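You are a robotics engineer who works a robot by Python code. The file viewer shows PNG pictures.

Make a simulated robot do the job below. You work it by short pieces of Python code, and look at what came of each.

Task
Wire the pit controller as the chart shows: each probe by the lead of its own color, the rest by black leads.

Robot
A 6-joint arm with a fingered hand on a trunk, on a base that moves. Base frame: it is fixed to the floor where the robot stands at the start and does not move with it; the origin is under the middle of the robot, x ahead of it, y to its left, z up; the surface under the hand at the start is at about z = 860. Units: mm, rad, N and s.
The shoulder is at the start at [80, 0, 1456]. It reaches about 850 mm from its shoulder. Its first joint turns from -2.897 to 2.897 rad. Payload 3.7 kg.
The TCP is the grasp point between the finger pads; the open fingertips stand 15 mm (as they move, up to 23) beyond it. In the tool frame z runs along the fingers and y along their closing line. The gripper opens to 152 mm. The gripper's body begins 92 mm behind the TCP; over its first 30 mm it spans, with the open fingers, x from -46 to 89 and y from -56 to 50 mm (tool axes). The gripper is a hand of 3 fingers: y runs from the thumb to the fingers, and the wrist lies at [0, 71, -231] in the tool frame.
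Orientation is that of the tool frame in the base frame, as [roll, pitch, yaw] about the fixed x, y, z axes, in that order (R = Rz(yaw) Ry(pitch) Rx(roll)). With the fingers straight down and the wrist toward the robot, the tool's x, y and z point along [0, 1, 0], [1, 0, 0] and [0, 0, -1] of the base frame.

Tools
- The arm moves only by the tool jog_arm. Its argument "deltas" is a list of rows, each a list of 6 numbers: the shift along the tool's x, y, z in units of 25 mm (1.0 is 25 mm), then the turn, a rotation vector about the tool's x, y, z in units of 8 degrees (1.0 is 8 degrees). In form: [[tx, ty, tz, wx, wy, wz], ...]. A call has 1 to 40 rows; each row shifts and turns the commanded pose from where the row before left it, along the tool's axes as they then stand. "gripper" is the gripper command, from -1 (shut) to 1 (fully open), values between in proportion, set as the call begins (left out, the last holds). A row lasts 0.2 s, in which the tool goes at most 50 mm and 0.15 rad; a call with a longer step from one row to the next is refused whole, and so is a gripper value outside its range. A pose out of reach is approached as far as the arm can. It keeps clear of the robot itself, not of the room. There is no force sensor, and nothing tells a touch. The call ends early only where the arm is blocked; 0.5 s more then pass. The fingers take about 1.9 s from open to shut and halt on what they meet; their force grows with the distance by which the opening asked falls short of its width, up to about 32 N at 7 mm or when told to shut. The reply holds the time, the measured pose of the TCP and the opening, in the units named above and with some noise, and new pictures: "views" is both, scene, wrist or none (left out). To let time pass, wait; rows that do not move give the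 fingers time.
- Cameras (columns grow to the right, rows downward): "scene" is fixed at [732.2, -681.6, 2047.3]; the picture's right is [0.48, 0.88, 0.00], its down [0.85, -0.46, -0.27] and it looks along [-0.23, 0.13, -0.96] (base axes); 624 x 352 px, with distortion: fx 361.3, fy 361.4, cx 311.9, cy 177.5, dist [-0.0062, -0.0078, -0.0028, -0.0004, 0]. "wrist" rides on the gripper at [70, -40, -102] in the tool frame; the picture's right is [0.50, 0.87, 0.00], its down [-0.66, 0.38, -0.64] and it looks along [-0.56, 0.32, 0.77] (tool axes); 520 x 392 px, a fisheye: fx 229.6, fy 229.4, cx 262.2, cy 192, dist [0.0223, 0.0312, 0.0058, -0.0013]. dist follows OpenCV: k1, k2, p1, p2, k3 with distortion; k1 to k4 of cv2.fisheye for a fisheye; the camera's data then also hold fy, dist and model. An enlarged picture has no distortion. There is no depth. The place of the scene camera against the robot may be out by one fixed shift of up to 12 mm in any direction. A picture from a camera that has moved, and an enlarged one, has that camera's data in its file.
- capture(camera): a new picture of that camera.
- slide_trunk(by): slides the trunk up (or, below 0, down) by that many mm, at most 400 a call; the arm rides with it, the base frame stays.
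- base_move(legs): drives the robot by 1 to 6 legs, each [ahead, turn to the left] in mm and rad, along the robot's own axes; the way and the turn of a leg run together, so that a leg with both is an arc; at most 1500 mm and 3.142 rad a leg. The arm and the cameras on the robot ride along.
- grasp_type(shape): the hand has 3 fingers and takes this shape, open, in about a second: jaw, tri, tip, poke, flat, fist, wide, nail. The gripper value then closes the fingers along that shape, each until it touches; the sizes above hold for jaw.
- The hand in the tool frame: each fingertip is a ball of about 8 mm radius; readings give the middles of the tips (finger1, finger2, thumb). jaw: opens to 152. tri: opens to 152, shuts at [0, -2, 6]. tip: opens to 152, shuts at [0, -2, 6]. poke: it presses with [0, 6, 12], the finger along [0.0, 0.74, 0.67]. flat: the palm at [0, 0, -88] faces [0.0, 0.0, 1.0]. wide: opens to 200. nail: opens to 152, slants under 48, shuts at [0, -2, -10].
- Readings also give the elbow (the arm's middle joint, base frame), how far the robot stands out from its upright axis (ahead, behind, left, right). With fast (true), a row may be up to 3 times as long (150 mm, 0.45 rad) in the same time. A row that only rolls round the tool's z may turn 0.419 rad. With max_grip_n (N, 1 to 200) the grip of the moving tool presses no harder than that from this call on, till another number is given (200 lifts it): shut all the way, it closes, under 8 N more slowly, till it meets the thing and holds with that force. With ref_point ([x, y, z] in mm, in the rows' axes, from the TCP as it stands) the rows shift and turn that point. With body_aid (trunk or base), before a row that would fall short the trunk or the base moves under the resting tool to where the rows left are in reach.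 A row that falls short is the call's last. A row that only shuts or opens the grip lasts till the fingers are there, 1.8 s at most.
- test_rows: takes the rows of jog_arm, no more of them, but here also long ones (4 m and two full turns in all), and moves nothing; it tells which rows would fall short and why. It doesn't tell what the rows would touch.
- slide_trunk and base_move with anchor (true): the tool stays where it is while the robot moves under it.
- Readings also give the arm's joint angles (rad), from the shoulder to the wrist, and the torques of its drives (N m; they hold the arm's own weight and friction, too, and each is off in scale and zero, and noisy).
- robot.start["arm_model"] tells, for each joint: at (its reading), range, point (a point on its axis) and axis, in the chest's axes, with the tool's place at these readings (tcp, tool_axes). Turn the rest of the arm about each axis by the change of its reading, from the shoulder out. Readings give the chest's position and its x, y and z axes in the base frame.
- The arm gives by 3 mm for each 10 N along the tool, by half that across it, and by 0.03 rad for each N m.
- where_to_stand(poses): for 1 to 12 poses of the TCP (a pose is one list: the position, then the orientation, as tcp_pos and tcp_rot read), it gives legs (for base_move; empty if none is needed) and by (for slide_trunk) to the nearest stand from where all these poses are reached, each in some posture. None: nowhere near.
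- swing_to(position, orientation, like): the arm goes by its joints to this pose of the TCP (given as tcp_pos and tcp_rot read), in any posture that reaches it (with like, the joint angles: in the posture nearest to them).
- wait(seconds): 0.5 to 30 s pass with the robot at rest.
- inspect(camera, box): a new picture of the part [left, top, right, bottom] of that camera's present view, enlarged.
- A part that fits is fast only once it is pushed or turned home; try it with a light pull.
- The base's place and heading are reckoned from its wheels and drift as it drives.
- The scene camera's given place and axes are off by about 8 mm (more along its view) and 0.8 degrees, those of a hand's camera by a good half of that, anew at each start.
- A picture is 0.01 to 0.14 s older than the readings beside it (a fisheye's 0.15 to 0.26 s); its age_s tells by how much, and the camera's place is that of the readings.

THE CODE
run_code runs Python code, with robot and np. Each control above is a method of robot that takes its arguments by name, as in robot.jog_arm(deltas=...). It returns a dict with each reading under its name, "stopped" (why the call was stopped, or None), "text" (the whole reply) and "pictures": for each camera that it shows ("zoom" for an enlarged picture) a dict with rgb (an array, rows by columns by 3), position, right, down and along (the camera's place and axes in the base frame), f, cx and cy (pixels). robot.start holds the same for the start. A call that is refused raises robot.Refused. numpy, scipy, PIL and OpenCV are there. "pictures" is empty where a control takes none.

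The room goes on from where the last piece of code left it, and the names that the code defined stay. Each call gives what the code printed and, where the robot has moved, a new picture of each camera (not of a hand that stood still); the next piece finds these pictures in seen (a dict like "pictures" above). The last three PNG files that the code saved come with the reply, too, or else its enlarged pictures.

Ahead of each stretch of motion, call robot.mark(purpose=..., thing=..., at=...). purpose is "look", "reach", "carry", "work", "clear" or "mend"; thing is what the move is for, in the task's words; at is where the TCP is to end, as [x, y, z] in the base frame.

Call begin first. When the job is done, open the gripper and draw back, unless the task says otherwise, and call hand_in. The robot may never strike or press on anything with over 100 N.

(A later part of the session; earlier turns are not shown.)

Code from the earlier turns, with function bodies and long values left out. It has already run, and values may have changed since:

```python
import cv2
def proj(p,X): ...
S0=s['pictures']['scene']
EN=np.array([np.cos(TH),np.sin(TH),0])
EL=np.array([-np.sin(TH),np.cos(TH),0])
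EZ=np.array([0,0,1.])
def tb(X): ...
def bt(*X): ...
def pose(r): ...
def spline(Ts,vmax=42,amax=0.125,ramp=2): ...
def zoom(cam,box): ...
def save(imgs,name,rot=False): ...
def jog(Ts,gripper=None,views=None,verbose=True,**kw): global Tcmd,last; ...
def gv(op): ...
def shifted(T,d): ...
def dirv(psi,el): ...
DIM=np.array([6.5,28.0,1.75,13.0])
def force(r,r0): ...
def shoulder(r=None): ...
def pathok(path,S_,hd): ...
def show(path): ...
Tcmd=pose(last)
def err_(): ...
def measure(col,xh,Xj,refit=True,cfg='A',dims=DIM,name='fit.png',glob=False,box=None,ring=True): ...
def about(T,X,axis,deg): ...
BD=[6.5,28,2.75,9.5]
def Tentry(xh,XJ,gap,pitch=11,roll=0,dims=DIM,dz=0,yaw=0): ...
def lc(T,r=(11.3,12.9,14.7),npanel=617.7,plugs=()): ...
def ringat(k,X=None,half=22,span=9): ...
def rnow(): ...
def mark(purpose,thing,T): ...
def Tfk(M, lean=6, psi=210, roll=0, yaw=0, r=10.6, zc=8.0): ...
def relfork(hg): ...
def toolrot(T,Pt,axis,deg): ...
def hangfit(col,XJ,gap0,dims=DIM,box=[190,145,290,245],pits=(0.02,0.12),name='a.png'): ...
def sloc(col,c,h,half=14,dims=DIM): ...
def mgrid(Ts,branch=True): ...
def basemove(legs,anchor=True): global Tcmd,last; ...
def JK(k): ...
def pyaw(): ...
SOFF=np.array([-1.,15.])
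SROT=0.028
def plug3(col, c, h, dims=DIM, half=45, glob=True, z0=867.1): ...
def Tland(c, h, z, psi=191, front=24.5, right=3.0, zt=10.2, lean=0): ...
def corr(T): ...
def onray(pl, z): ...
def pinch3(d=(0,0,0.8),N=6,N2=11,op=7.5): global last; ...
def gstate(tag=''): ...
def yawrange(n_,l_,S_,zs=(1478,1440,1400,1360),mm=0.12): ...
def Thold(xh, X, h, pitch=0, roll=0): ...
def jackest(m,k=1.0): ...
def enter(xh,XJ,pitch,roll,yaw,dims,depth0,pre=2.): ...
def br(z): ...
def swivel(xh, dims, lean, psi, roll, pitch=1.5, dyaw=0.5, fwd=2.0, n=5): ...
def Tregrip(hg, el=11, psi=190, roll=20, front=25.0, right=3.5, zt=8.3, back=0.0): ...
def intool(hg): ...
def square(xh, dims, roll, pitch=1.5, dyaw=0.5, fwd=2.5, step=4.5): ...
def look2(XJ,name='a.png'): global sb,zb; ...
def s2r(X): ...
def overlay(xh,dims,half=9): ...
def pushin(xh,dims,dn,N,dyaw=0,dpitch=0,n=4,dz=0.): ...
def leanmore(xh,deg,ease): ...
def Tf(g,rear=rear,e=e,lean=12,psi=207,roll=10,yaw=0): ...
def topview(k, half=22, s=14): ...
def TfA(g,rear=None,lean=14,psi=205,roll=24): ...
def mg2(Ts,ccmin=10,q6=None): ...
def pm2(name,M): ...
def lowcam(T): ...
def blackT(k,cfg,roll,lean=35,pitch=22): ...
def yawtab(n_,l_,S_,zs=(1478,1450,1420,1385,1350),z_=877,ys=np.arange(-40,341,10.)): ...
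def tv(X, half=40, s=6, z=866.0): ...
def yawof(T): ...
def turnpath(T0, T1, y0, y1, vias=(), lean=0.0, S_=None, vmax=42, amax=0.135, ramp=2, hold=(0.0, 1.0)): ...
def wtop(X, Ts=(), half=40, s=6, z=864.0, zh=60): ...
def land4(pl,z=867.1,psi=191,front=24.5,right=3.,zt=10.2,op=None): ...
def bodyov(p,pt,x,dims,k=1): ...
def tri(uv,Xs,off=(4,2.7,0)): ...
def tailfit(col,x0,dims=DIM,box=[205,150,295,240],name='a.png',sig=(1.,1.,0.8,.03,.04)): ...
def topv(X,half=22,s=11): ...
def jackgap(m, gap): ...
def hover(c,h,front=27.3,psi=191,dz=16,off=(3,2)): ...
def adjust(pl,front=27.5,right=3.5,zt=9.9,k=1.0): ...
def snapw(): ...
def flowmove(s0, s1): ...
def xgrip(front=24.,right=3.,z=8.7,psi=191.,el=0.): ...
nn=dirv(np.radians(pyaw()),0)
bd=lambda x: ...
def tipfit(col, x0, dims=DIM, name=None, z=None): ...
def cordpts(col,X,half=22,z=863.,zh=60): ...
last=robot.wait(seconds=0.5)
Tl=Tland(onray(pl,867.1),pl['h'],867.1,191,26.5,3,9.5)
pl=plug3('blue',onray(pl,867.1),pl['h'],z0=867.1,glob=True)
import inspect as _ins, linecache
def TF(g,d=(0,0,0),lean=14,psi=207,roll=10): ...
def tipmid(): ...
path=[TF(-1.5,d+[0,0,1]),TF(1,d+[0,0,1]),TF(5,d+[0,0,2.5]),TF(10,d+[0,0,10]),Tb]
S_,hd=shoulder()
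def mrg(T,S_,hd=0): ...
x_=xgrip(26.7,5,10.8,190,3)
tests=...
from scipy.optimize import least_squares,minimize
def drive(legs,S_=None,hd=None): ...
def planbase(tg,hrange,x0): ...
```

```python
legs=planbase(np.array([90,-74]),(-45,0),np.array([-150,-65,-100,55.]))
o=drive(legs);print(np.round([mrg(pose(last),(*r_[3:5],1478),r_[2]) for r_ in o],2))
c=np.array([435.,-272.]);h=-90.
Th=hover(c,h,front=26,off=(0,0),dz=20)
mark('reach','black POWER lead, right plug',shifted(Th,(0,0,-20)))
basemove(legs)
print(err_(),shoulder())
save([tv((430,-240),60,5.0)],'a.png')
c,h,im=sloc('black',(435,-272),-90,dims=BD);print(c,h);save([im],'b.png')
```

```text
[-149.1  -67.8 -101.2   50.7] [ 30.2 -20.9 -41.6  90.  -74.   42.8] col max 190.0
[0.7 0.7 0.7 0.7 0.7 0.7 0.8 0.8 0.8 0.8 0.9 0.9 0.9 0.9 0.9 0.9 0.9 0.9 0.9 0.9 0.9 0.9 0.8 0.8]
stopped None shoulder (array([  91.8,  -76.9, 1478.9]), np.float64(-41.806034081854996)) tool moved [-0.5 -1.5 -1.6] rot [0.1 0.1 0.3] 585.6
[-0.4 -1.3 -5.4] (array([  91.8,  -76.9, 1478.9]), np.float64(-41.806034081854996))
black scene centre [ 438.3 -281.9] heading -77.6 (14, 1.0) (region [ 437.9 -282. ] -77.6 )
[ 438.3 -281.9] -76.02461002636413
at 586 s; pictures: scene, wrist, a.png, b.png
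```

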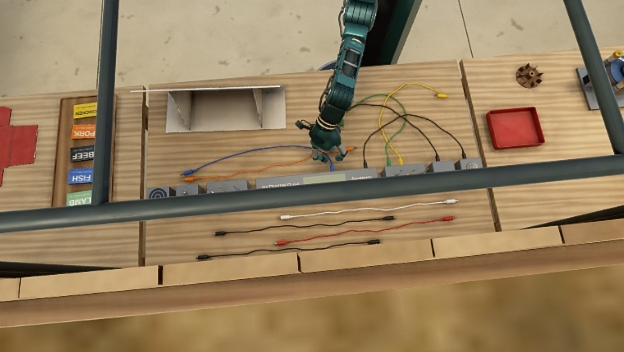

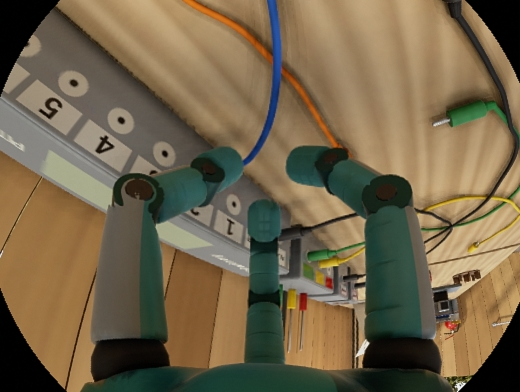

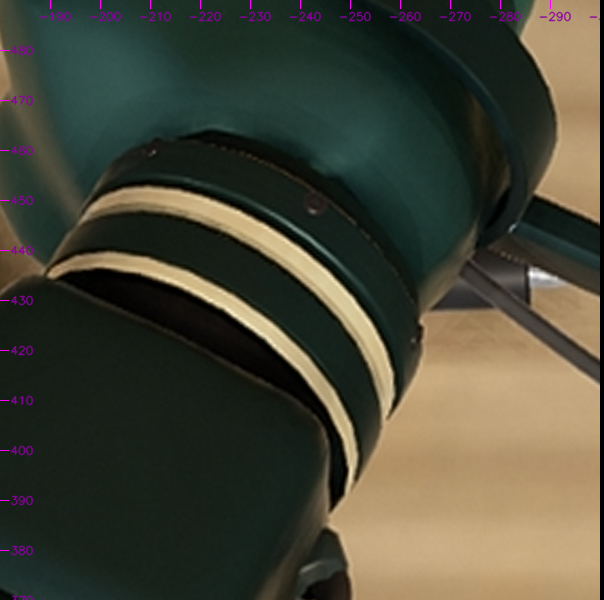

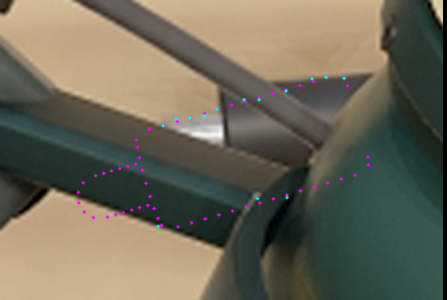

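```python
c=np.array([434.5,-271.5]);h=-90.
Th=shifted(hover(c,h,front=26,off=(0,0),dz=19),(0,0,2))
path=turnpath(Tcmd,Th,207,101,vias=[(500,-245,922)],vmax=30);assert show(path)
jog(path,gripper=gv(29))
pl=plug3('black',c,h,dims=BD,z0=867.1,glob=True)
Tl=Tland(onray(pl,867.1),pl['h'],867.1,191,26.5,3,9.5)
save([pl['im'],wtop(pl['c']+[0,10],[(Tl,22.5),(Tl,13)],45,6,z=863,zh=80)],'a.png')
```

```text
rows 16 margin -0.02 at 15 chart 80 probes 186 wall 315 jump 0.12 q end [-0.34, 0.49, 0.0, 0.96, -0.4, -2.03, -0.65]
Traceback (most recent call last):
  File "code414", line 3, in <module>
    path=turnpath(Tcmd,Th,207,101,vias=[(500,-245,922)],vmax=30);assert show(path)
                                                                        ~~~~^^^^^^
AssertionError
at 586 s; pictures: none, as the robot has not moved
```

```python
def outlean(T,deg):
    S_=shoulder()[0];p=tb(T[:3,3]);az=np.arctan2(p[1]-S_[1],p[0]-S_[0]);return about(T,p-[0,0,8],bt(np.sin(az),-np.cos(az),0),deg)
S_,hd=shoulder();print(mrg(Tland(c,h,867.1,191,26,3,8),S_,hd),[round(mrg(outlean(Th,a_),S_,hd),2) for a_ in(0,3,5,8)])
Th=outlean(shifted(Th,(0,0,-1)),4)
path=turnpath(Tcmd,Th,207,101,vias=[(500,-245,922)],vmax=30);assert show(path)
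jog(path,gripper=gv(29))
pl=plug3('black',c,h,dims=BD,z0=867.1,glob=True)
Tl=Tland(onray(pl,867.1),pl['h'],867.1,191,26.5,3,9.5)
save([pl['im'],wtop(pl['c']+[0,10],[(Tl,22.5),(Tl,13)],45,6,z=863,zh=80)],'a.png')
```

```text
0.0875564845809873 [np.float64(-0.02), np.float64(-0.02), np.float64(-0.01), np.float64(0.0)]
rows 16 margin -0.01 at 15 chart 80 probes 186 wall 315 jump 0.12 q end [-0.35, 0.42, 0.0, 1.08, -0.41, -2.02, -0.64]
Traceback (most recent call last):
  File "code415", line 5, in <module>
    path=turnpath(Tcmd,Th,207,101,vias=[(500,-245,922)],vmax=30);assert show(path)
                                                                        ~~~~^^^^^^
AssertionError
at 586 s; pictures: none, as the robot has not moved
```

```python
Th0=shifted(hover(c,h,front=26,off=(0,0),dz=19),(0,0,0));p=tb(Th0[:3,3])-[0,0,8]
for nm,ax in(('n',EN),('l',EL),('z',EZ)): print(nm,[round(float(mrg(about(Th0,p,ax,a_),S_,hd)),2) for a_ in(-8,-4,0,4,8)])
cands=[about(about(about(Th0,p,EN,a_),p,EL,b_),p,EZ,c_) for a_ in(-3,0,3) for b_ in(-3,0,3) for c_ in(0,4)]
Th=max(cands,key=lambda T:mrg(T,S_,hd))
path=turnpath(Tcmd,Th,207,101,vias=[(500,-245,920)],vmax=30);assert show(path)
jog(path,gripper=gv(29))
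pl=plug3('black',c,h,dims=BD,z0=867.1,glob=True)
Tl=Tland(onray(pl,867.1),pl['h'],867.1,191,26.5,3,9.5)
save([pl['im'],wtop(pl['c']+[0,10],[(Tl,22.5),(Tl,13)],45,6,z=863,zh=80)],'a.png')
```

```text
n [-0.02, -0.02, -0.01, -0.0, 0.01]
l [0.01, -0.01, -0.01, 0.0, 0.06]
z [-0.04, -0.03, -0.01, 0.0, 0.02]
rows 16 margin 0.02 at 15 chart 79 probes 186 wall 315 jump 0.12 q end [-0.34, 0.57, 0.0, 0.81, -0.42, -1.99, -0.72]
stopped None | tcp(t) [ 435.9 -261.4  891.2] err(t) [-2.1 -1.5 -4.9] roterr deg [ 1.   0.3 -0. ] open 29.1 t 589.2
black (430.2,-267.8,866.7) h -88.7 | in tool: front 21.8 right 4.4 z 23.3 psi 193.8 (42, 0.22)
at 589 s; pictures: scene, wrist, a.png
```

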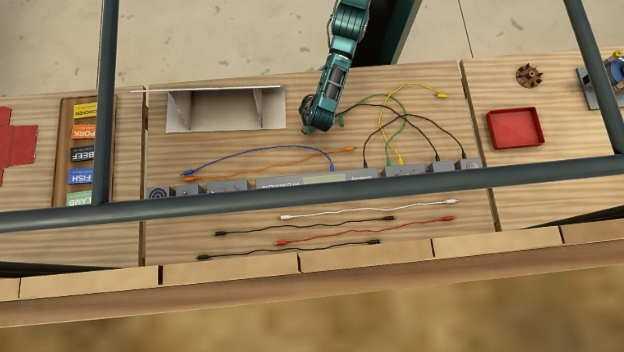

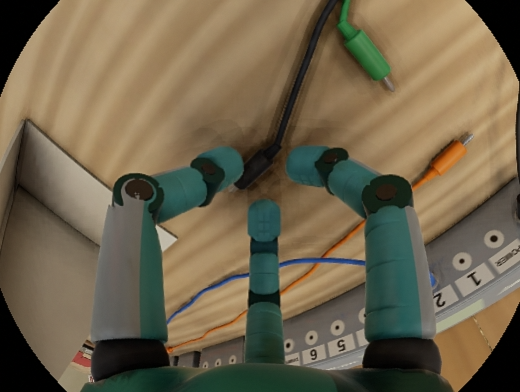

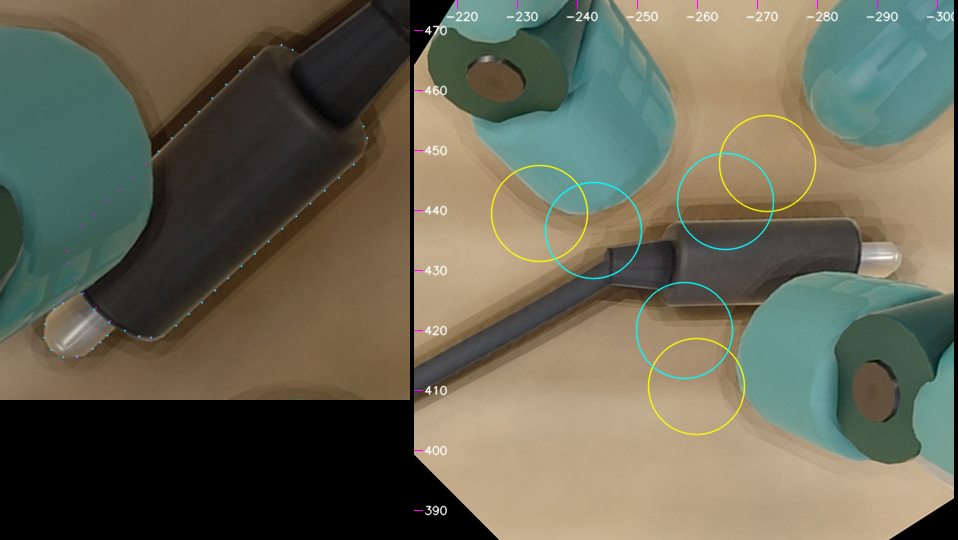

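```python
tq0=last['joint torques'];e0=err_()
land4(pl,z=867.1,psi=191,front=26.3,right=3.2,zt=7.9);print(force(last,tq0),err_()-e0)
pl=plug3('black',onray(pl,867.1),pl['h'],dims=BD,z0=867.1,glob=True);save([pl['im']],'a.png')
```

```text
rows 4 margin 0.02 at 0 chart 84 probes 217 wall 342 jump 0.06 q end [-0.36, 0.48, 0.0, 0.9, -0.4, -1.96, -0.62]
stopped None | tcp(t) [ 434.7 -253.7  875.1] err(t) [-0.4  0.  -4.8] roterr deg [ 1.1  0.6 -0.2] open 29.4 t 590.5
[-0.4 -0.1 -1.5] [1.7 1.6 0.1]
black (432.0,-265.8,866.4) h -88.7 | in tool: front 26.1 right 2.9 z 8.7 psi 190.8 (40, 0.2)
at 591 s; pictures: scene, wrist, a.png
```

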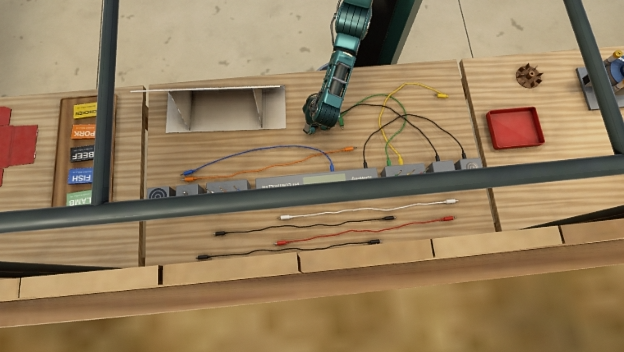

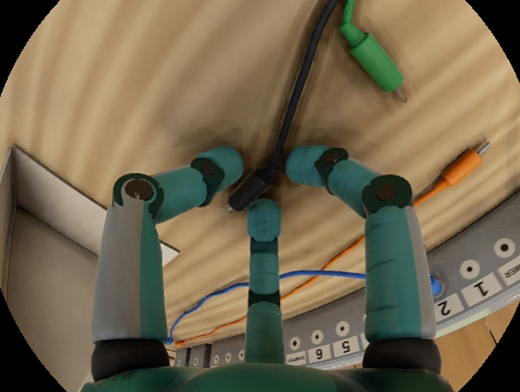

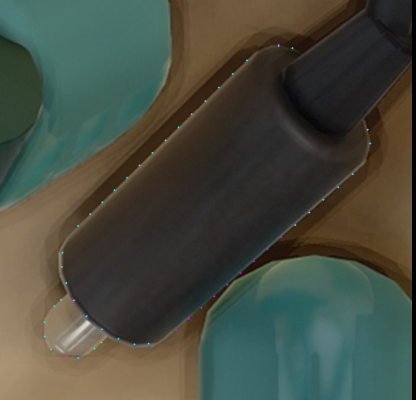

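```python
jog([shifted(Tcmd,(0,-0.1,-1.3))],verbose=False);print(force(last,tq0))
pinch3(d=[0,0,0.4],N=6,op=7.5);i1=zoom('wrist',[205,150,295,240])['rgb']
XJ=JK('P')+[2,3,0.5];print(XJ)
mark('carry','black POWER lead, right plug',Tentry(x_,XJ,0,4,28,BD))
path=[shifted(Tcmd,(0,0,z)) for z in(2,5,10,15)];show(path)
jog(path,gripper=gv(7.5),max_grip_n=7);gstate()
save([br(i1),br(zoom('wrist',[205,150,295,240]))],'b.png')
xh=tipfit('black',xgrip(26.5,3.6,10.5,189.5,2),BD,name='a.png')
```

```text
[ 0.1 -0.5 -6.1]
light 19.4 [[10.9, 6.2, 4.4], [-11.1, 6.8, 4.1], [0.7, -15.8, 4.7]] [12.5 13.  15.8] 873.4
[ 622.8 -144.3  900.3]
rows 4 margin -0.02 at 3 chart 86 probes 218 wall 350 jump 0.03 q end [-0.37, 0.46, 0.0, 1.0, -0.42, -2.03, -0.65]
stopped None | tcp(t) [ 434.  -254.   889.5] err(t) [-1.1 -0.2 -4.5] roterr deg [ 1.1  0.7 -0.2] open 17.5 t 593.2
 open 17.5 tips [[9.3, 5.4, 3.6], [-10.0, 6.4, 2.8], [0.1, -14.9, 5.2]] d23 23.7 z 889.5 err -4.5
front 27.7 right 5.2 z 10.2 psi 187.8 el 0.8 (19, 0.19) tip [-36.1 -10.2  10.4]
at 593 s; pictures: scene, wrist, b.png, a.png
```

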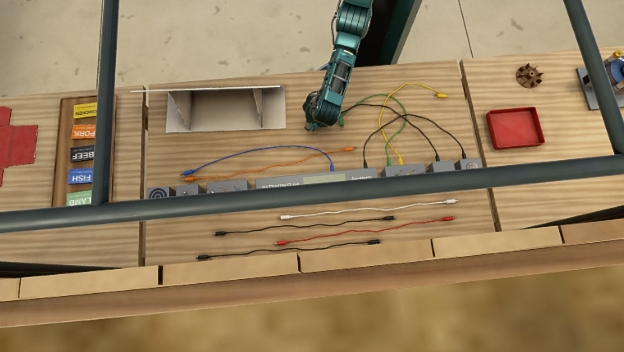

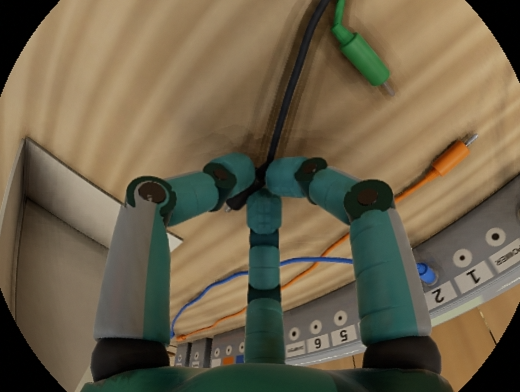

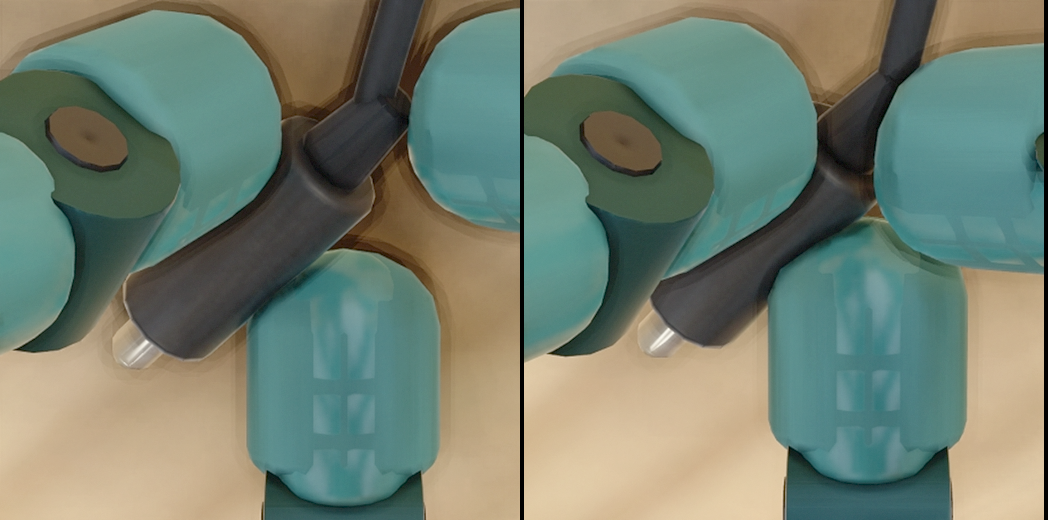

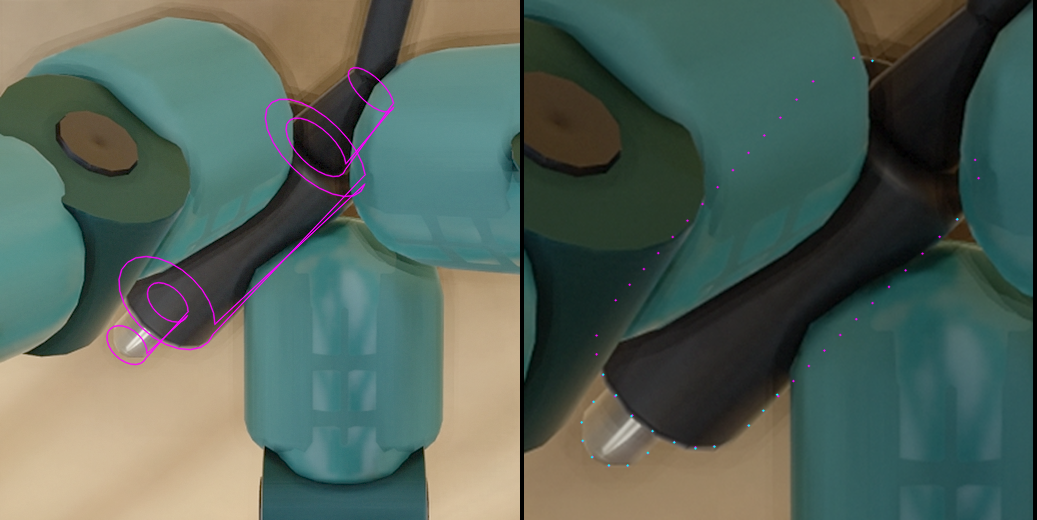

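```python
RO=28
Tp=shifted(Tentry(xh,XJ,9,4,RO,BD,yaw=pyaw()+0.5),(1,1,5))
path=turnpath(Tcmd,shifted(Tp,(-9,0,1)),101,188,vias=[(446,-243,898),(510,-185,914)],vmax=26,amax=0.12)+[shifted(Tp,(-3,0,0.3)),Tp];print(show(path))
print(np.round(pathok(path,*shoulder())[0],2))
print(np.array([lc(shifted(T,(0,0,-4.5)),r=(10.7,12.4,15.5),npanel=XJ[0],plugs=(-107,-218)) for T in path]).min(0))
jog(path);gstate()
xh=tipfit('black',xh,BD)
m=measure('black',xh,XJ,refit=False,dims=BD,box=[185,160,275,250],name='a.png')
save([topv(XJ+[-28,0,0])],'b.png')
```

```text
rows 18 margin -0.01 at 0 chart 87 probes 122 wall 286 jump 0.11 q end [-0.49, 0.55, 0.0, 0.93, -0.16, -1.26, -1.88]
False
[-0.   0.   0.   0.1  0.1  0.1  0.2  0.2  0.3  0.3  0.4  0.5  0.6  0.6  0.6  0.6  0.6  0.5]
[ 9.8 15.9 14.7 10.2]
stopped None | tcp(t) [ 576.8 -143.7  910. ] err(t) [ 0.1 -0.5 -3.5] roterr deg [ 1.1  0.6 -0.2] open 17.5 t 597.4
 open 17.5 tips [[9.3, 5.4, 3.6], [-10.1, 4.1, 3.5], [0.1, -14.9, 5.2]] d23 21.6 z 910.0 err -3.5
front 27.9 right 5.5 z 10.7 psi 187.1 el 0.8 (19, 0.23) tip [-36.4 -10.1  10.8]
front [-27.   -8.9  10.7] psi 187.1 el 0.8 tip [-36.4 -10.1  10.8] (18, 0.31)
jack [ 618.2 -148.2  902.2] (31, 21, 0.24) tip-jack [-3.1  4.8 -1.1] plug yaw 0.2 pitch 4.2
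at 597 s; pictures: scene, wrist, a.png, b.png
```

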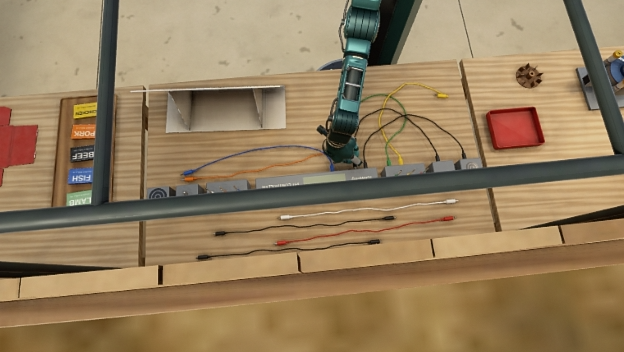

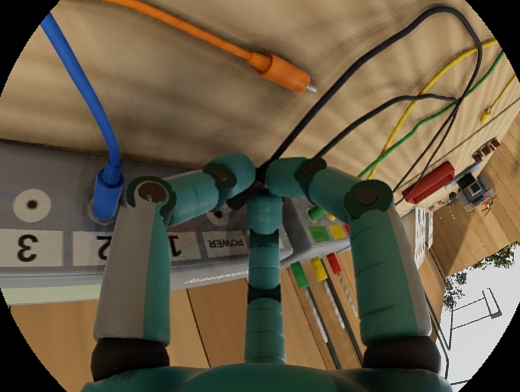

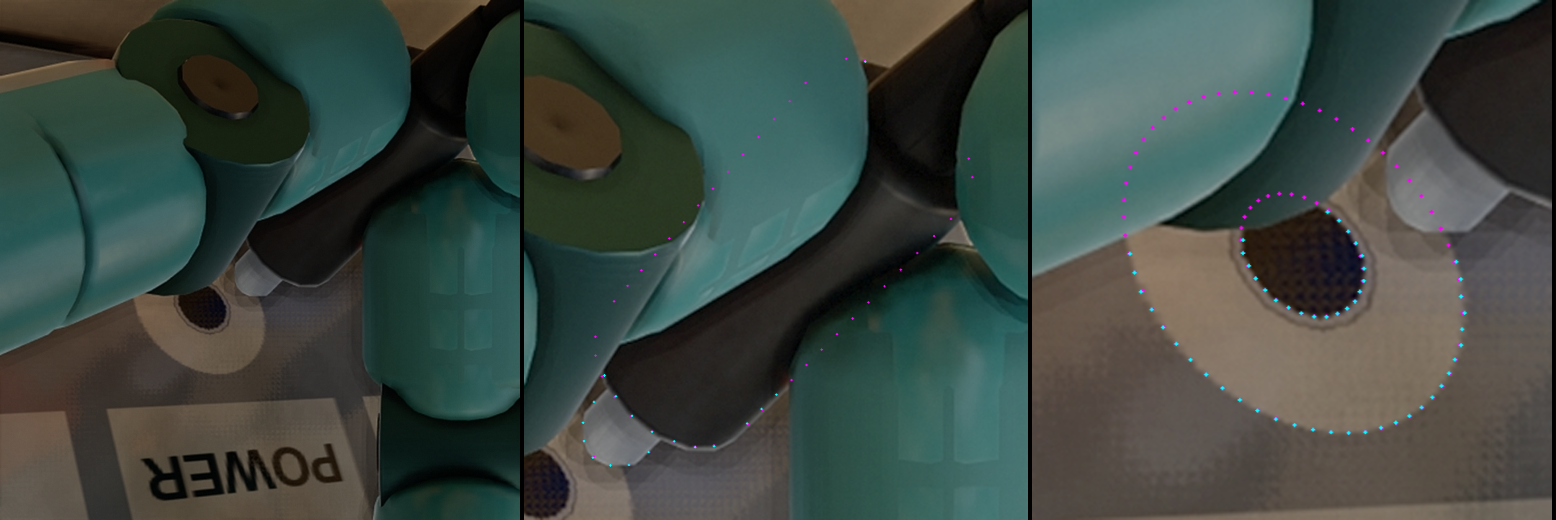

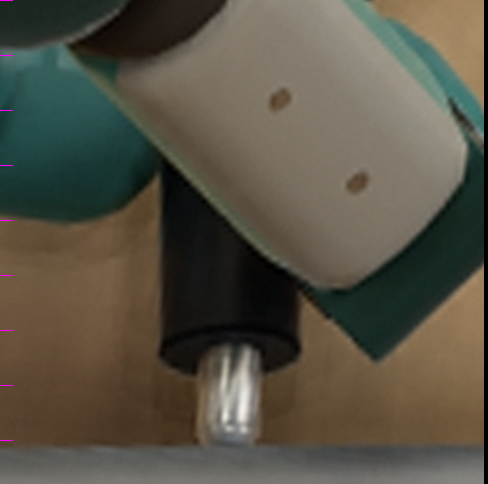

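```python
XJ1=jackgap(m,8.2)
print(m['tip'])
for k in('j3','j4'):
    xj,im=ringat(k,JK(k)+[2,3,0.5])
print([JK(k) for k in('P','j3','j4')])
print(lc(pose(last),r=(10.7,10.9,14.9),npanel=XJ1[0]))
```

```text
ray [ 0.7  0.6 -0.4] jack [ 623.3 -144.1  899.3] tip-jack [-8.2  0.7  1.9]
[ 615.1 -143.3  901.1]
j3 [ 622.  -256.2  901.2] (52, 28, 0.49) vs [-3.8 -0.7  0.9]
j4 [ 626.8 -292.5  900.3] (0, 0, nan) vs [-0. -0.  0.]
[array([ 620.8, -147.3,  899.8]), array([ 623.8, -258.5,  899.8]), array([ 624.8, -295.5,  899.8])]
[10.8 29.6]
at 597 s; pictures: 1306_zoom.png, 1307_zoom.png
```

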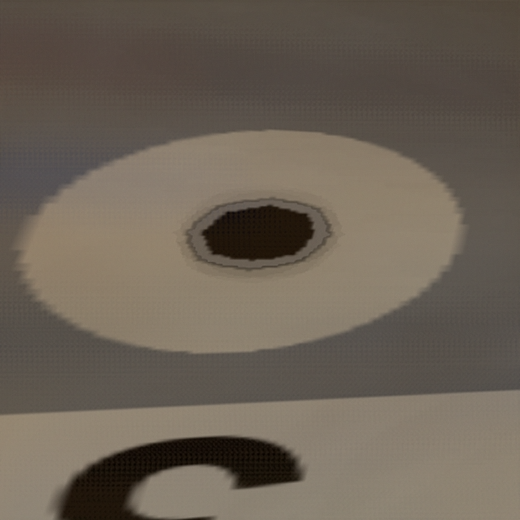

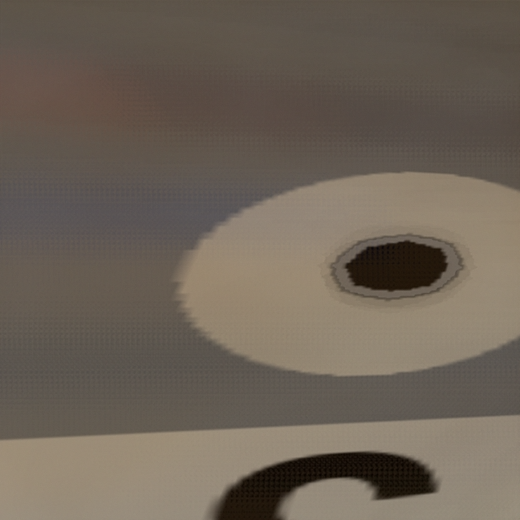

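```python
def topw(X,hl=60,hn=22,s=10):
    X=np.array(X,float);u,v=proj(S0,bt(s2r(X)[0]))[0];w=hl*0.34+3;z=zoom('scene',[u-w,v-w*0.55,u+w,v+w*0.55])
    N_,L_=np.meshgrid(np.arange(-hn,hn,1./s),np.arange(-hl,hl,1./s),indexing='ij');ya=np.radians(pyaw())
    P=X+N_[...,None]*dirv(ya,0)+L_[...,None]*dirv(ya+np.pi/2,0);Q=P.reshape(-1,3).copy();Q[:,0]-=SOFF[0]-SROT*Q[:,1];Q[:,1]-=SOFF[1]+SROT*(Q[:,0]-500)
    uv=proj(z,bt(Q)).reshape(N_.shape+(2,)).astype(np.float32);return cv2.remap(z['rgb'],uv[...,0],uv[...,1],cv2.INTER_CUBIC)
im=topw(np.array([597.,-165,901.8]),hl=75,s=10).copy()
for k in('A','P','j1','j2'):
    x=int((JK(k)[1]+165+75)*10);cv2.line(im,(x,400),(x,440),(255,0,255),1)
save([im],'a.png');print(tb(S0['position']))
```

```text
[ 941.8 -337.1 2047.3]
at 597 s; pictures: a.png
```

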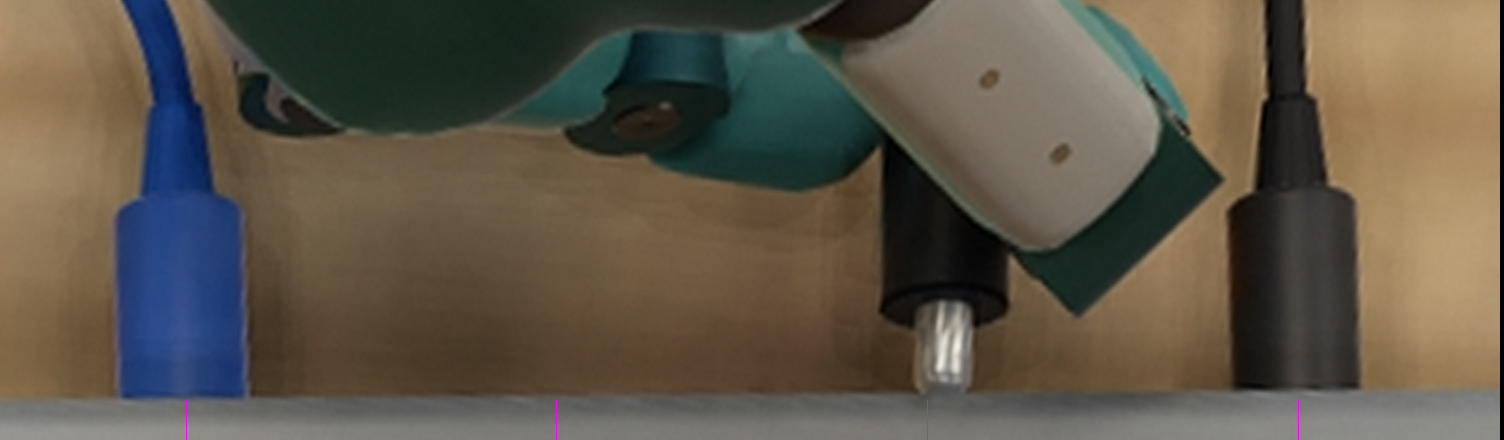

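```python
XJ=jackgap(m,7.4)
tq0=last['joint torques'];e0=err_()
Ts=[corr(Tentry(xh,XJ+[0,0,dz],g,pit,RO,BD,yaw=0.8)) for g,pit,dz in((5,3.8,0),(2.8,3.6,0),(1,3.6,0),(-1,3.6,0),(-3,3.6,0.1),(-4.2,3.6,0.3))]
mark('work','black lead plug in the controller POWER jack',Tentry(xh,XJ,-9.5,3.6,RO,BD));assert show(Ts)
jog(Ts)
print('F',force(last,tq0),'err',err_()-e0,lc(pose(last),r=(10.7,10.9,14.9),npanel=XJ[0]));gstate()
save([br(zoom('wrist',[195,160,275,240]))[:484],topv(XJ+[-28,0,0])],'a.png')
```

```text
ray [ 0.7  0.6 -0.4] jack [ 622.6 -144.7  899.7] tip-jack [-7.4  1.4  1.4]
rows 6 margin 0.44 at 5 chart 169 probes 115 wall 274 jump 0.02 q end [-0.5, 0.61, 0.0, 0.82, -0.19, -1.23, -1.83]
stopped None | tcp(t) [ 585.1 -144.7  909. ] err(t) [-3.4 -1.1 -3.8] roterr deg [1.2 0.7 0.1] open 17.5 t 598.8
F [ 2.8 -0.7  0.5] err [-3.5 -0.7 -0.3] [ 1.9 28.7]
 open 17.5 tips [[7.5, 5.7, 3.0], [-8.8, 4.9, 3.0], [0.1, -14.9, 5.2]] d23 21.8 z 909.0 err -3.8
at 599 s; pictures: scene, wrist, a.png
```

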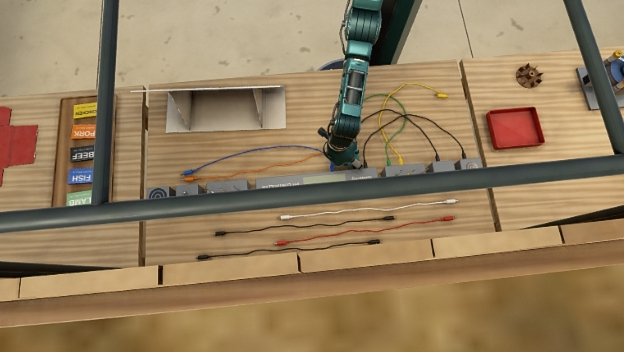

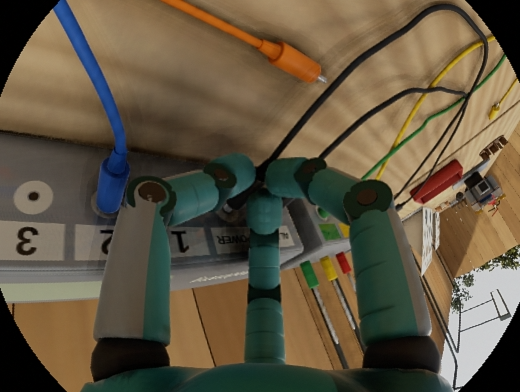

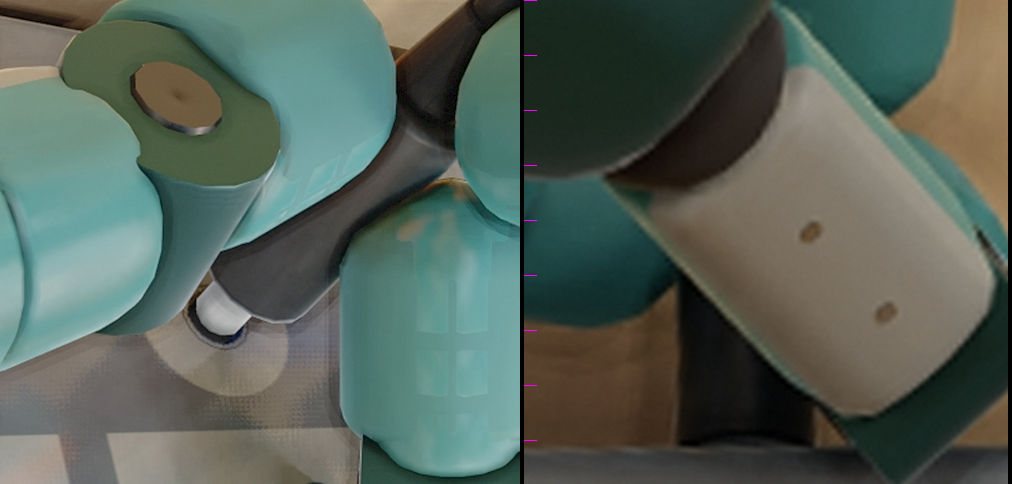

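```python
def leanpath(xh,steps):
    # steps: (lean deg about the pinch line, forward, left, up), all from the present command
    Gt=xh[:3]-dirv(*xh[3:5])*21;ax=np.cross(dirv(xh[3],0),[0,0,1.]);T0=Tcmd.copy()
    sg=1 if tb(toolrot(T0,Gt,ax,5)[:3,2])[0]>tb(T0[:3,2])[0] else -1
    return [shifted(toolrot(T0,Gt,ax,sg*d_),nn*f_+[0,y_,z_]) for d_,f_,y_,z_ in steps]
path=leanpath(xh,((3,0,-0.2,0),(6,0.2,-0.4,0.1),(9,0.8,-0.4,0.2),(11,2.5,-0.4,0.6),(11,4.5,-0.4,1.2),(11,6,-0.4,1.6),(11,6,-0.4,1.6)));assert show(path)
p0=tb(pose(last)[:3,3])
jog(path,gripper=gv(7.5),max_grip_n=8)
print('F',force(last,tq0),'err',err_()-e0,lc(pose(last),r=(10.7,10.9,14.9),npanel=XJ[0]));gstate()
save([br(zoom('wrist',[195,160,275,240]))[:484],topv(XJ+[-28,0,0])],'a.png')
```

```text
rows 7 margin 0.53 at 0 chart 162 probes 117 wall 281 jump 0.08 q end [-0.49, 0.45, 0.0, 1.07, -0.18, -1.17, -1.74]
stopped None | tcp(t) [ 588.  -142.7  908.4] err(t) [-4.7  0.4 -4.5] roterr deg [1.  1.1 0.2] open 16.5 t 600.2
F [ 7.5 -1.9  1.4] err [-4.8  0.9 -1.1] [ 5.  28.6]
 open 16.5 tips [[7.9, 3.9, 2.8], [-9.4, 5.3, 4.1], [0.1, -14.9, 5.2]] d23 22.3 z 908.4 err -4.5
at 600 s; pictures: scene, wrist, a.png
```

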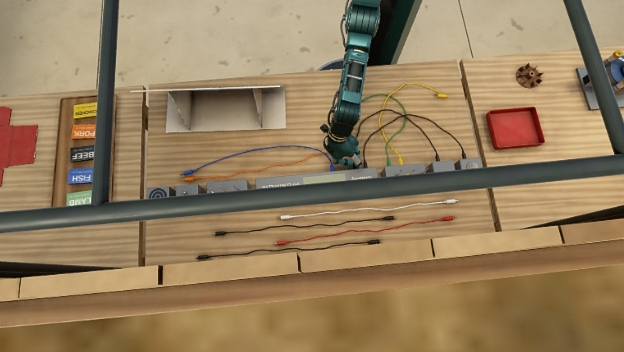

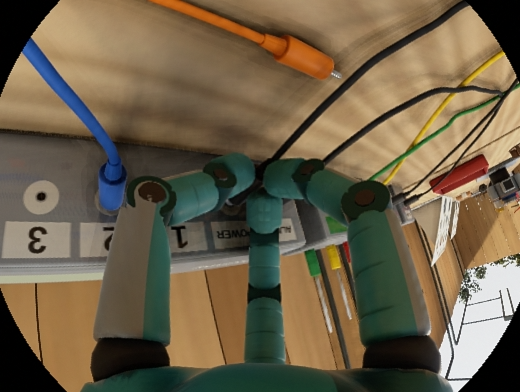

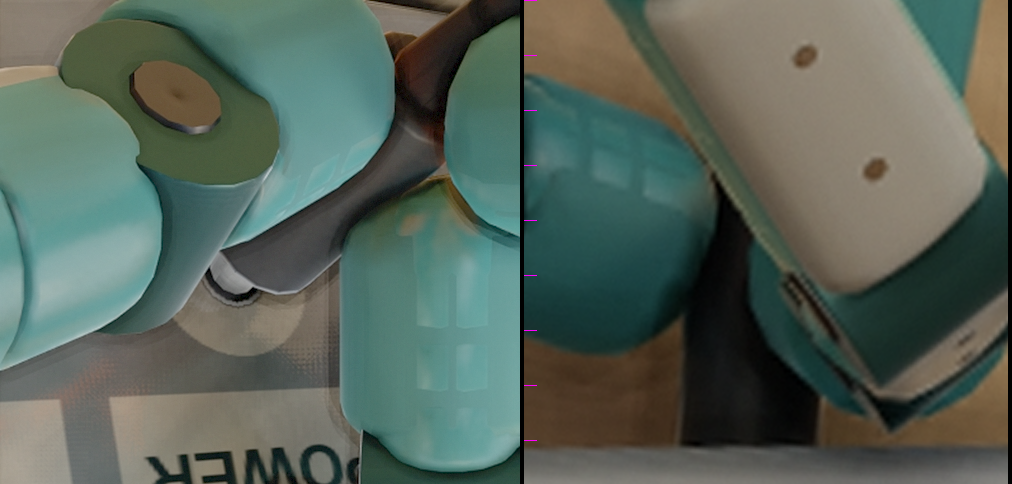

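```python
hg=hangfit('black',XJ,6.5,BD,pits=(0.03,0.1),box=[200,150,290,240],name='b.png');intool(hg)
path=leanpath(xh,((0,0.5,-1.2,0.2),(0,2.5,-1.6,0.7),(0,4.5,-1.6,1.2),(0,5.5,-1.6,1.4),(0,5.5,-1.6,1.4)));assert show(path)
jog(path,gripper=gv(7.5),max_grip_n=10)
print('F',force(last,tq0),'err',err_()-e0,lc(pose(last),r=(10.7,10.9,14.9),npanel=XJ[0]));gstate()
save([br(zoom('wrist',[195,160,275,240]))[:484],topv(XJ+[-28,0,0])],'a.png')
```

```text
hole [ 623.  -145.   900.9] gap 7.3 yaw -1.3 pitch 5.4 rear [ 587.9 -144.2  897.6] (13, 0.21)
in tool: front 25.1 right 6.4 pinch z 9.8 psi 186.6 el 9.4
rows 5 margin 0.64 at 3 chart 163 probes 115 wall 280 jump 0.01 q end [-0.49, 0.48, 0.0, 1.02, -0.18, -1.15, -1.74]
stopped None | tcp(t) [ 588.7 -144.3  908. ] err(t) [-9.5  0.2 -6.3] roterr deg [0.9 1.2 0.2] open 15.4 t 601.7
F [12.5 -3.7  0.2] err [-9.6  0.7 -2.9] [ 4.1 28.2]
 open 15.4 tips [[7.9, 3.9, 2.8], [-9.4, 5.3, 4.1], [0.1, -14.9, 5.2]] d23 22.3 z 908.0 err -6.3
at 602 s; pictures: scene, wrist, b.png, a.png
```

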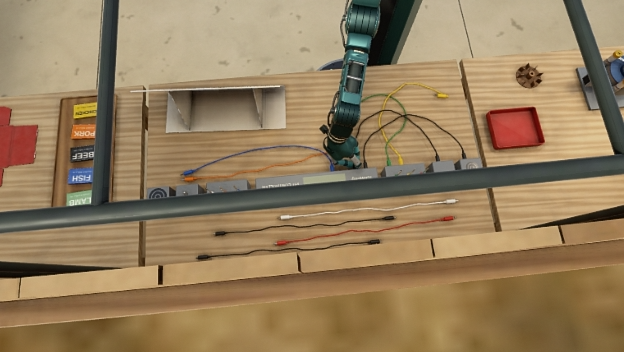

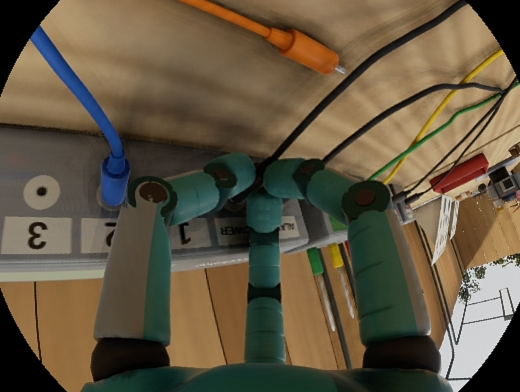

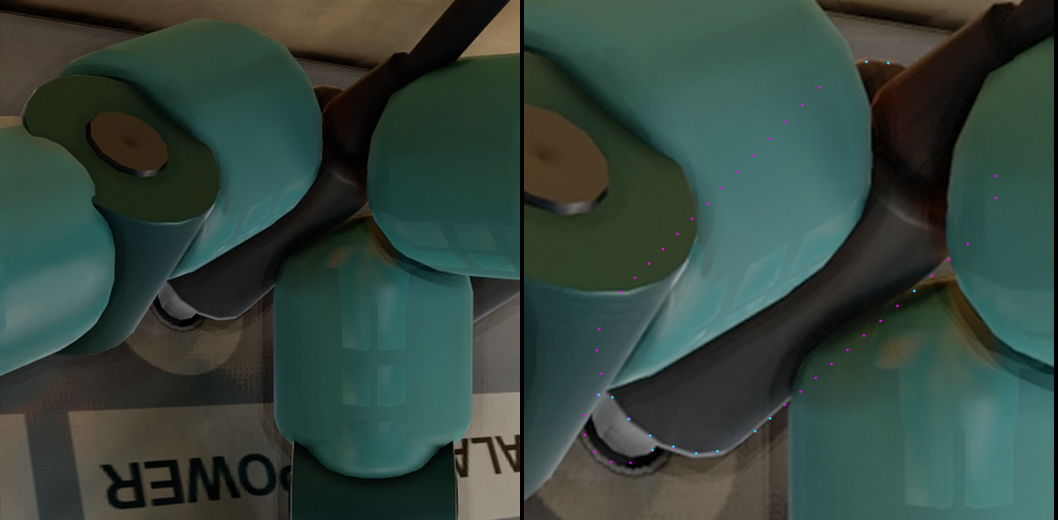

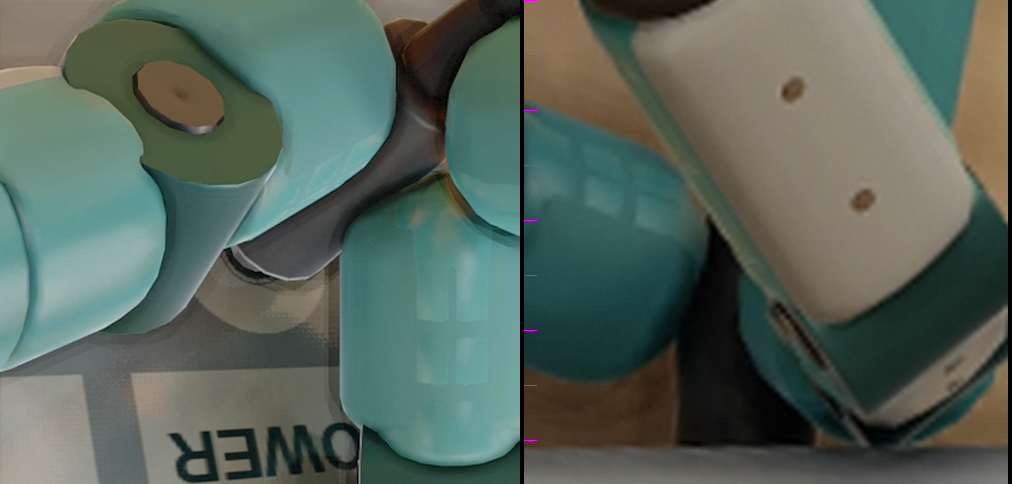

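```python
hg=hangfit('black',XJ,5.,BD,pits=(0.03,0.1),box=[200,150,290,240],name='b.png');intool(hg)
path=leanpath(xh,((1,0.5,0,1.0),(2,1.5,0,1.9),(2,3,0,2.4),(2,3,0,2.4)));assert show(path)
jog(path,gripper=gv(7.5),max_grip_n=10)
print('F',force(last,tq0),'err',err_()-e0,lc(pose(last),r=(10.7,10.9,14.9),npanel=XJ[0]));gstate()
hg=hangfit('black',XJ,4.,BD,pits=(0.03,0.1),box=[200,150,290,240],name='b.png');intool(hg)
save([br(zoom('wrist',[195,160,275,240]))[:484],topv(XJ+[-28,0,0])],'a.png')
```

```text
hole [ 622.5 -145.4  899.1] gap 5.2 yaw -7.2 pitch 8.6 rear [ 589.9 -141.3  894.1] (10, 0.2)
in tool: front 25.8 right 4.0 pinch z 14.0 psi 190.3 el 3.7
rows 4 margin 0.65 at 0 chart 163 probes 115 wall 279 jump 0.02 q end [-0.49, 0.47, 0.0, 1.04, -0.18, -1.13, -1.72]
stopped None | tcp(t) [ 595.7 -146.5  911.9] err(t) [-5.3 -2.2 -4.5] roterr deg [1.  1.1 0.2] open 14.6 t 602.6
F [11.   0.3 -3.8] err [-5.4 -1.7 -1. ] [-0.3 32.2]
 open 14.6 tips [[10.8, 6.3, 5.1], [-3.8, 2.4, 0.8], [0.0, -10.8, 3.4]] d23 14.0 z 911.9 err -4.5
hole [ 623.1 -144.1  897.6] gap 3.1 yaw -4.4 pitch 7.1 rear [ 592.4 -141.7  893.8] (9, 0.08)
in tool: front 19.3 right 4.4 pinch z 17.7 psi 188.6 el 8.5
at 603 s; pictures: scene, wrist, b.png, a.png
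```

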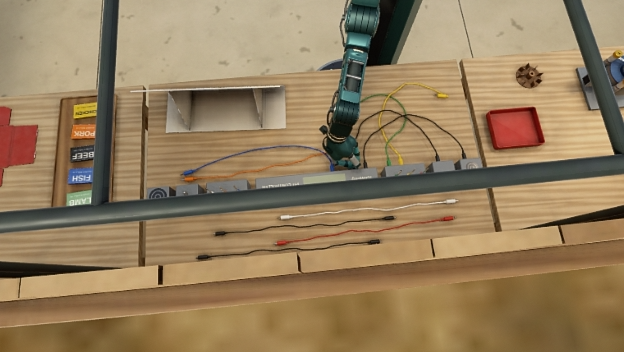

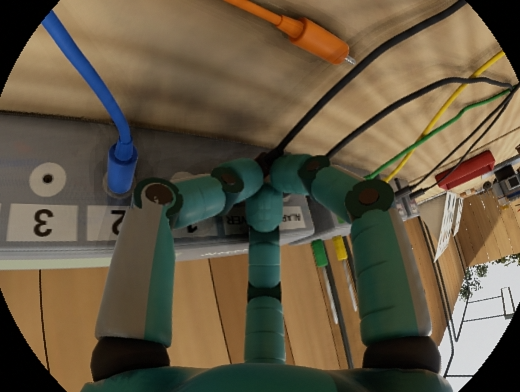

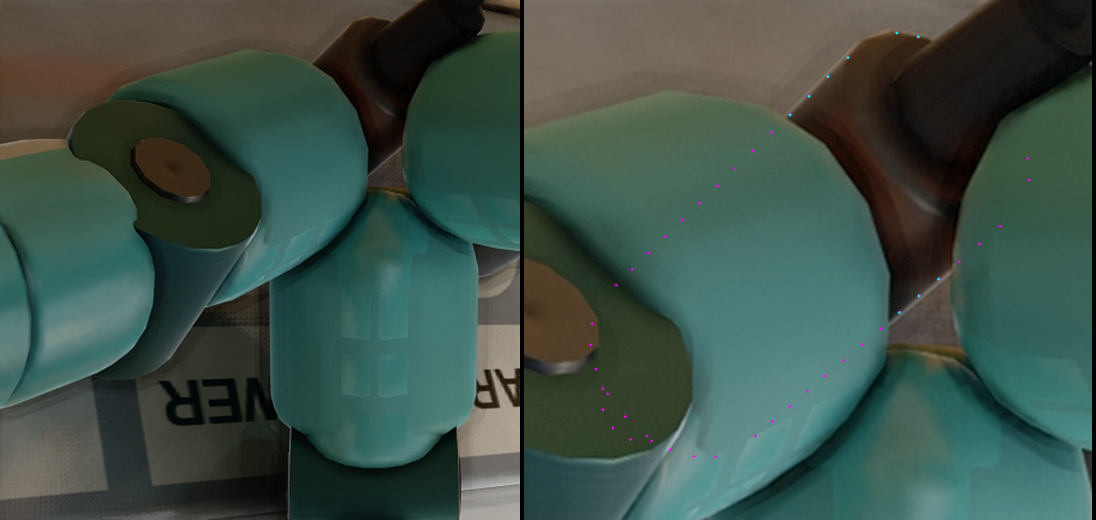

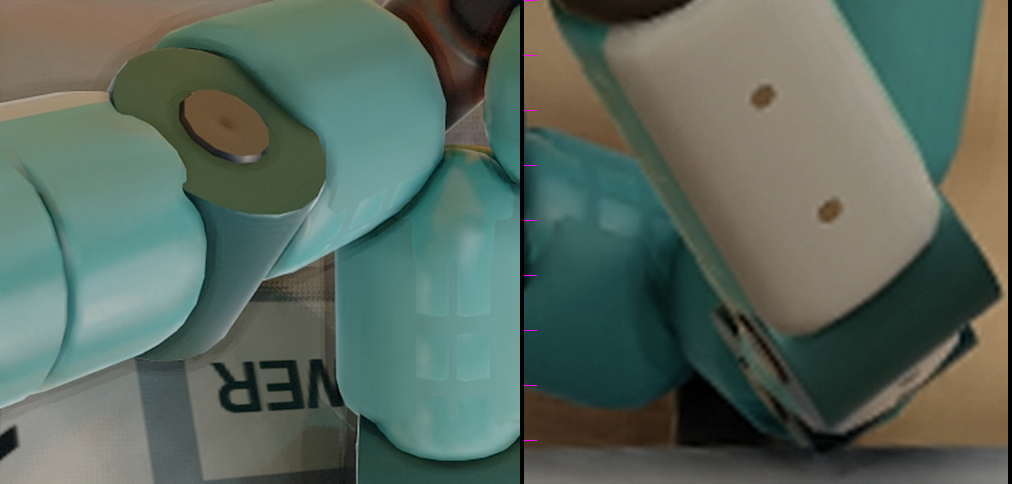

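```python
Te=shifted(pose(last),-e0);Te[:3,:3]=Tcmd[:3,:3]
rear=XJ-nn*33+[0,0,-1];eF=e0.copy()
def TF(g,d=(0,0,0),lean=14,psi=207,roll=10): return shifted(Tfk(rear-nn*(7+g)+[0,0,0.3],lean,psi,roll,pyaw(),r=12.3),np.array(d)-eF)
T1=shifted(Te,(-1,0,2.5));T2=shifted(Te,(-6,0,4))
path=[shifted(Te,(2,0.5,2)),T1,T1.copy()]+spline([T1,T2,TF(9,(0,0,3))],vmax=7,amax=0.1,ramp=1);assert show(path)
print(np.array([lc(shifted(T_,e0),r=(19.5,19.5,19.5),npanel=XJ[0],plugs=(-107,-218)) for T_ in path]).T)
jog(path,gripper=gv(24))
hg=hangfit('black',XJ,5.,BD,pits=(0.03,0.12),box=[190,145,290,245]);relfork(hg)
save([topv(XJ+[-28,0,0])],'b.png')
```

```text
rows 10 margin 0.69 at 0 chart 158 probes 117 wall 282 jump 0.05 q end [-0.61, 0.28, 0.0, 1.33, -0.45, -1.04, -1.94]
[[-5.6 -2.8 -2.8  0.6  6.6 12.4 18.1 23.2 27.8 29.6]
 [32.6 33.1 33.1 34.3 35.4 36.4 36.8 35.3 31.9 29.8]
 [16.6 18.4 18.4 19.7 18.7 17.1 15.8 15.2 15.3 15.6]
 [ 8.9  9.6  9.6 11.3 15.4 19.6 23.4 26.2 28.2 28.8]]
stopped None | tcp(t) [ 565. -148.  908.] err(t) [-0.6 -1.5 -3.7] roterr deg [1.1 0.5 0.3] open 24.1 t 605.0
hole [ 622.4 -144.2  899.2] gap 6.4 yaw 2.7 pitch 2.8 rear [ 588.1 -145.8  897.6] (17, 0.3)
pair vs rear face: axial -11.5 left -0.7 up 5.6 pair [ 576.4 -147.1  902.6]
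at 605 s; pictures: scene, wrist, a.png, b.png
```

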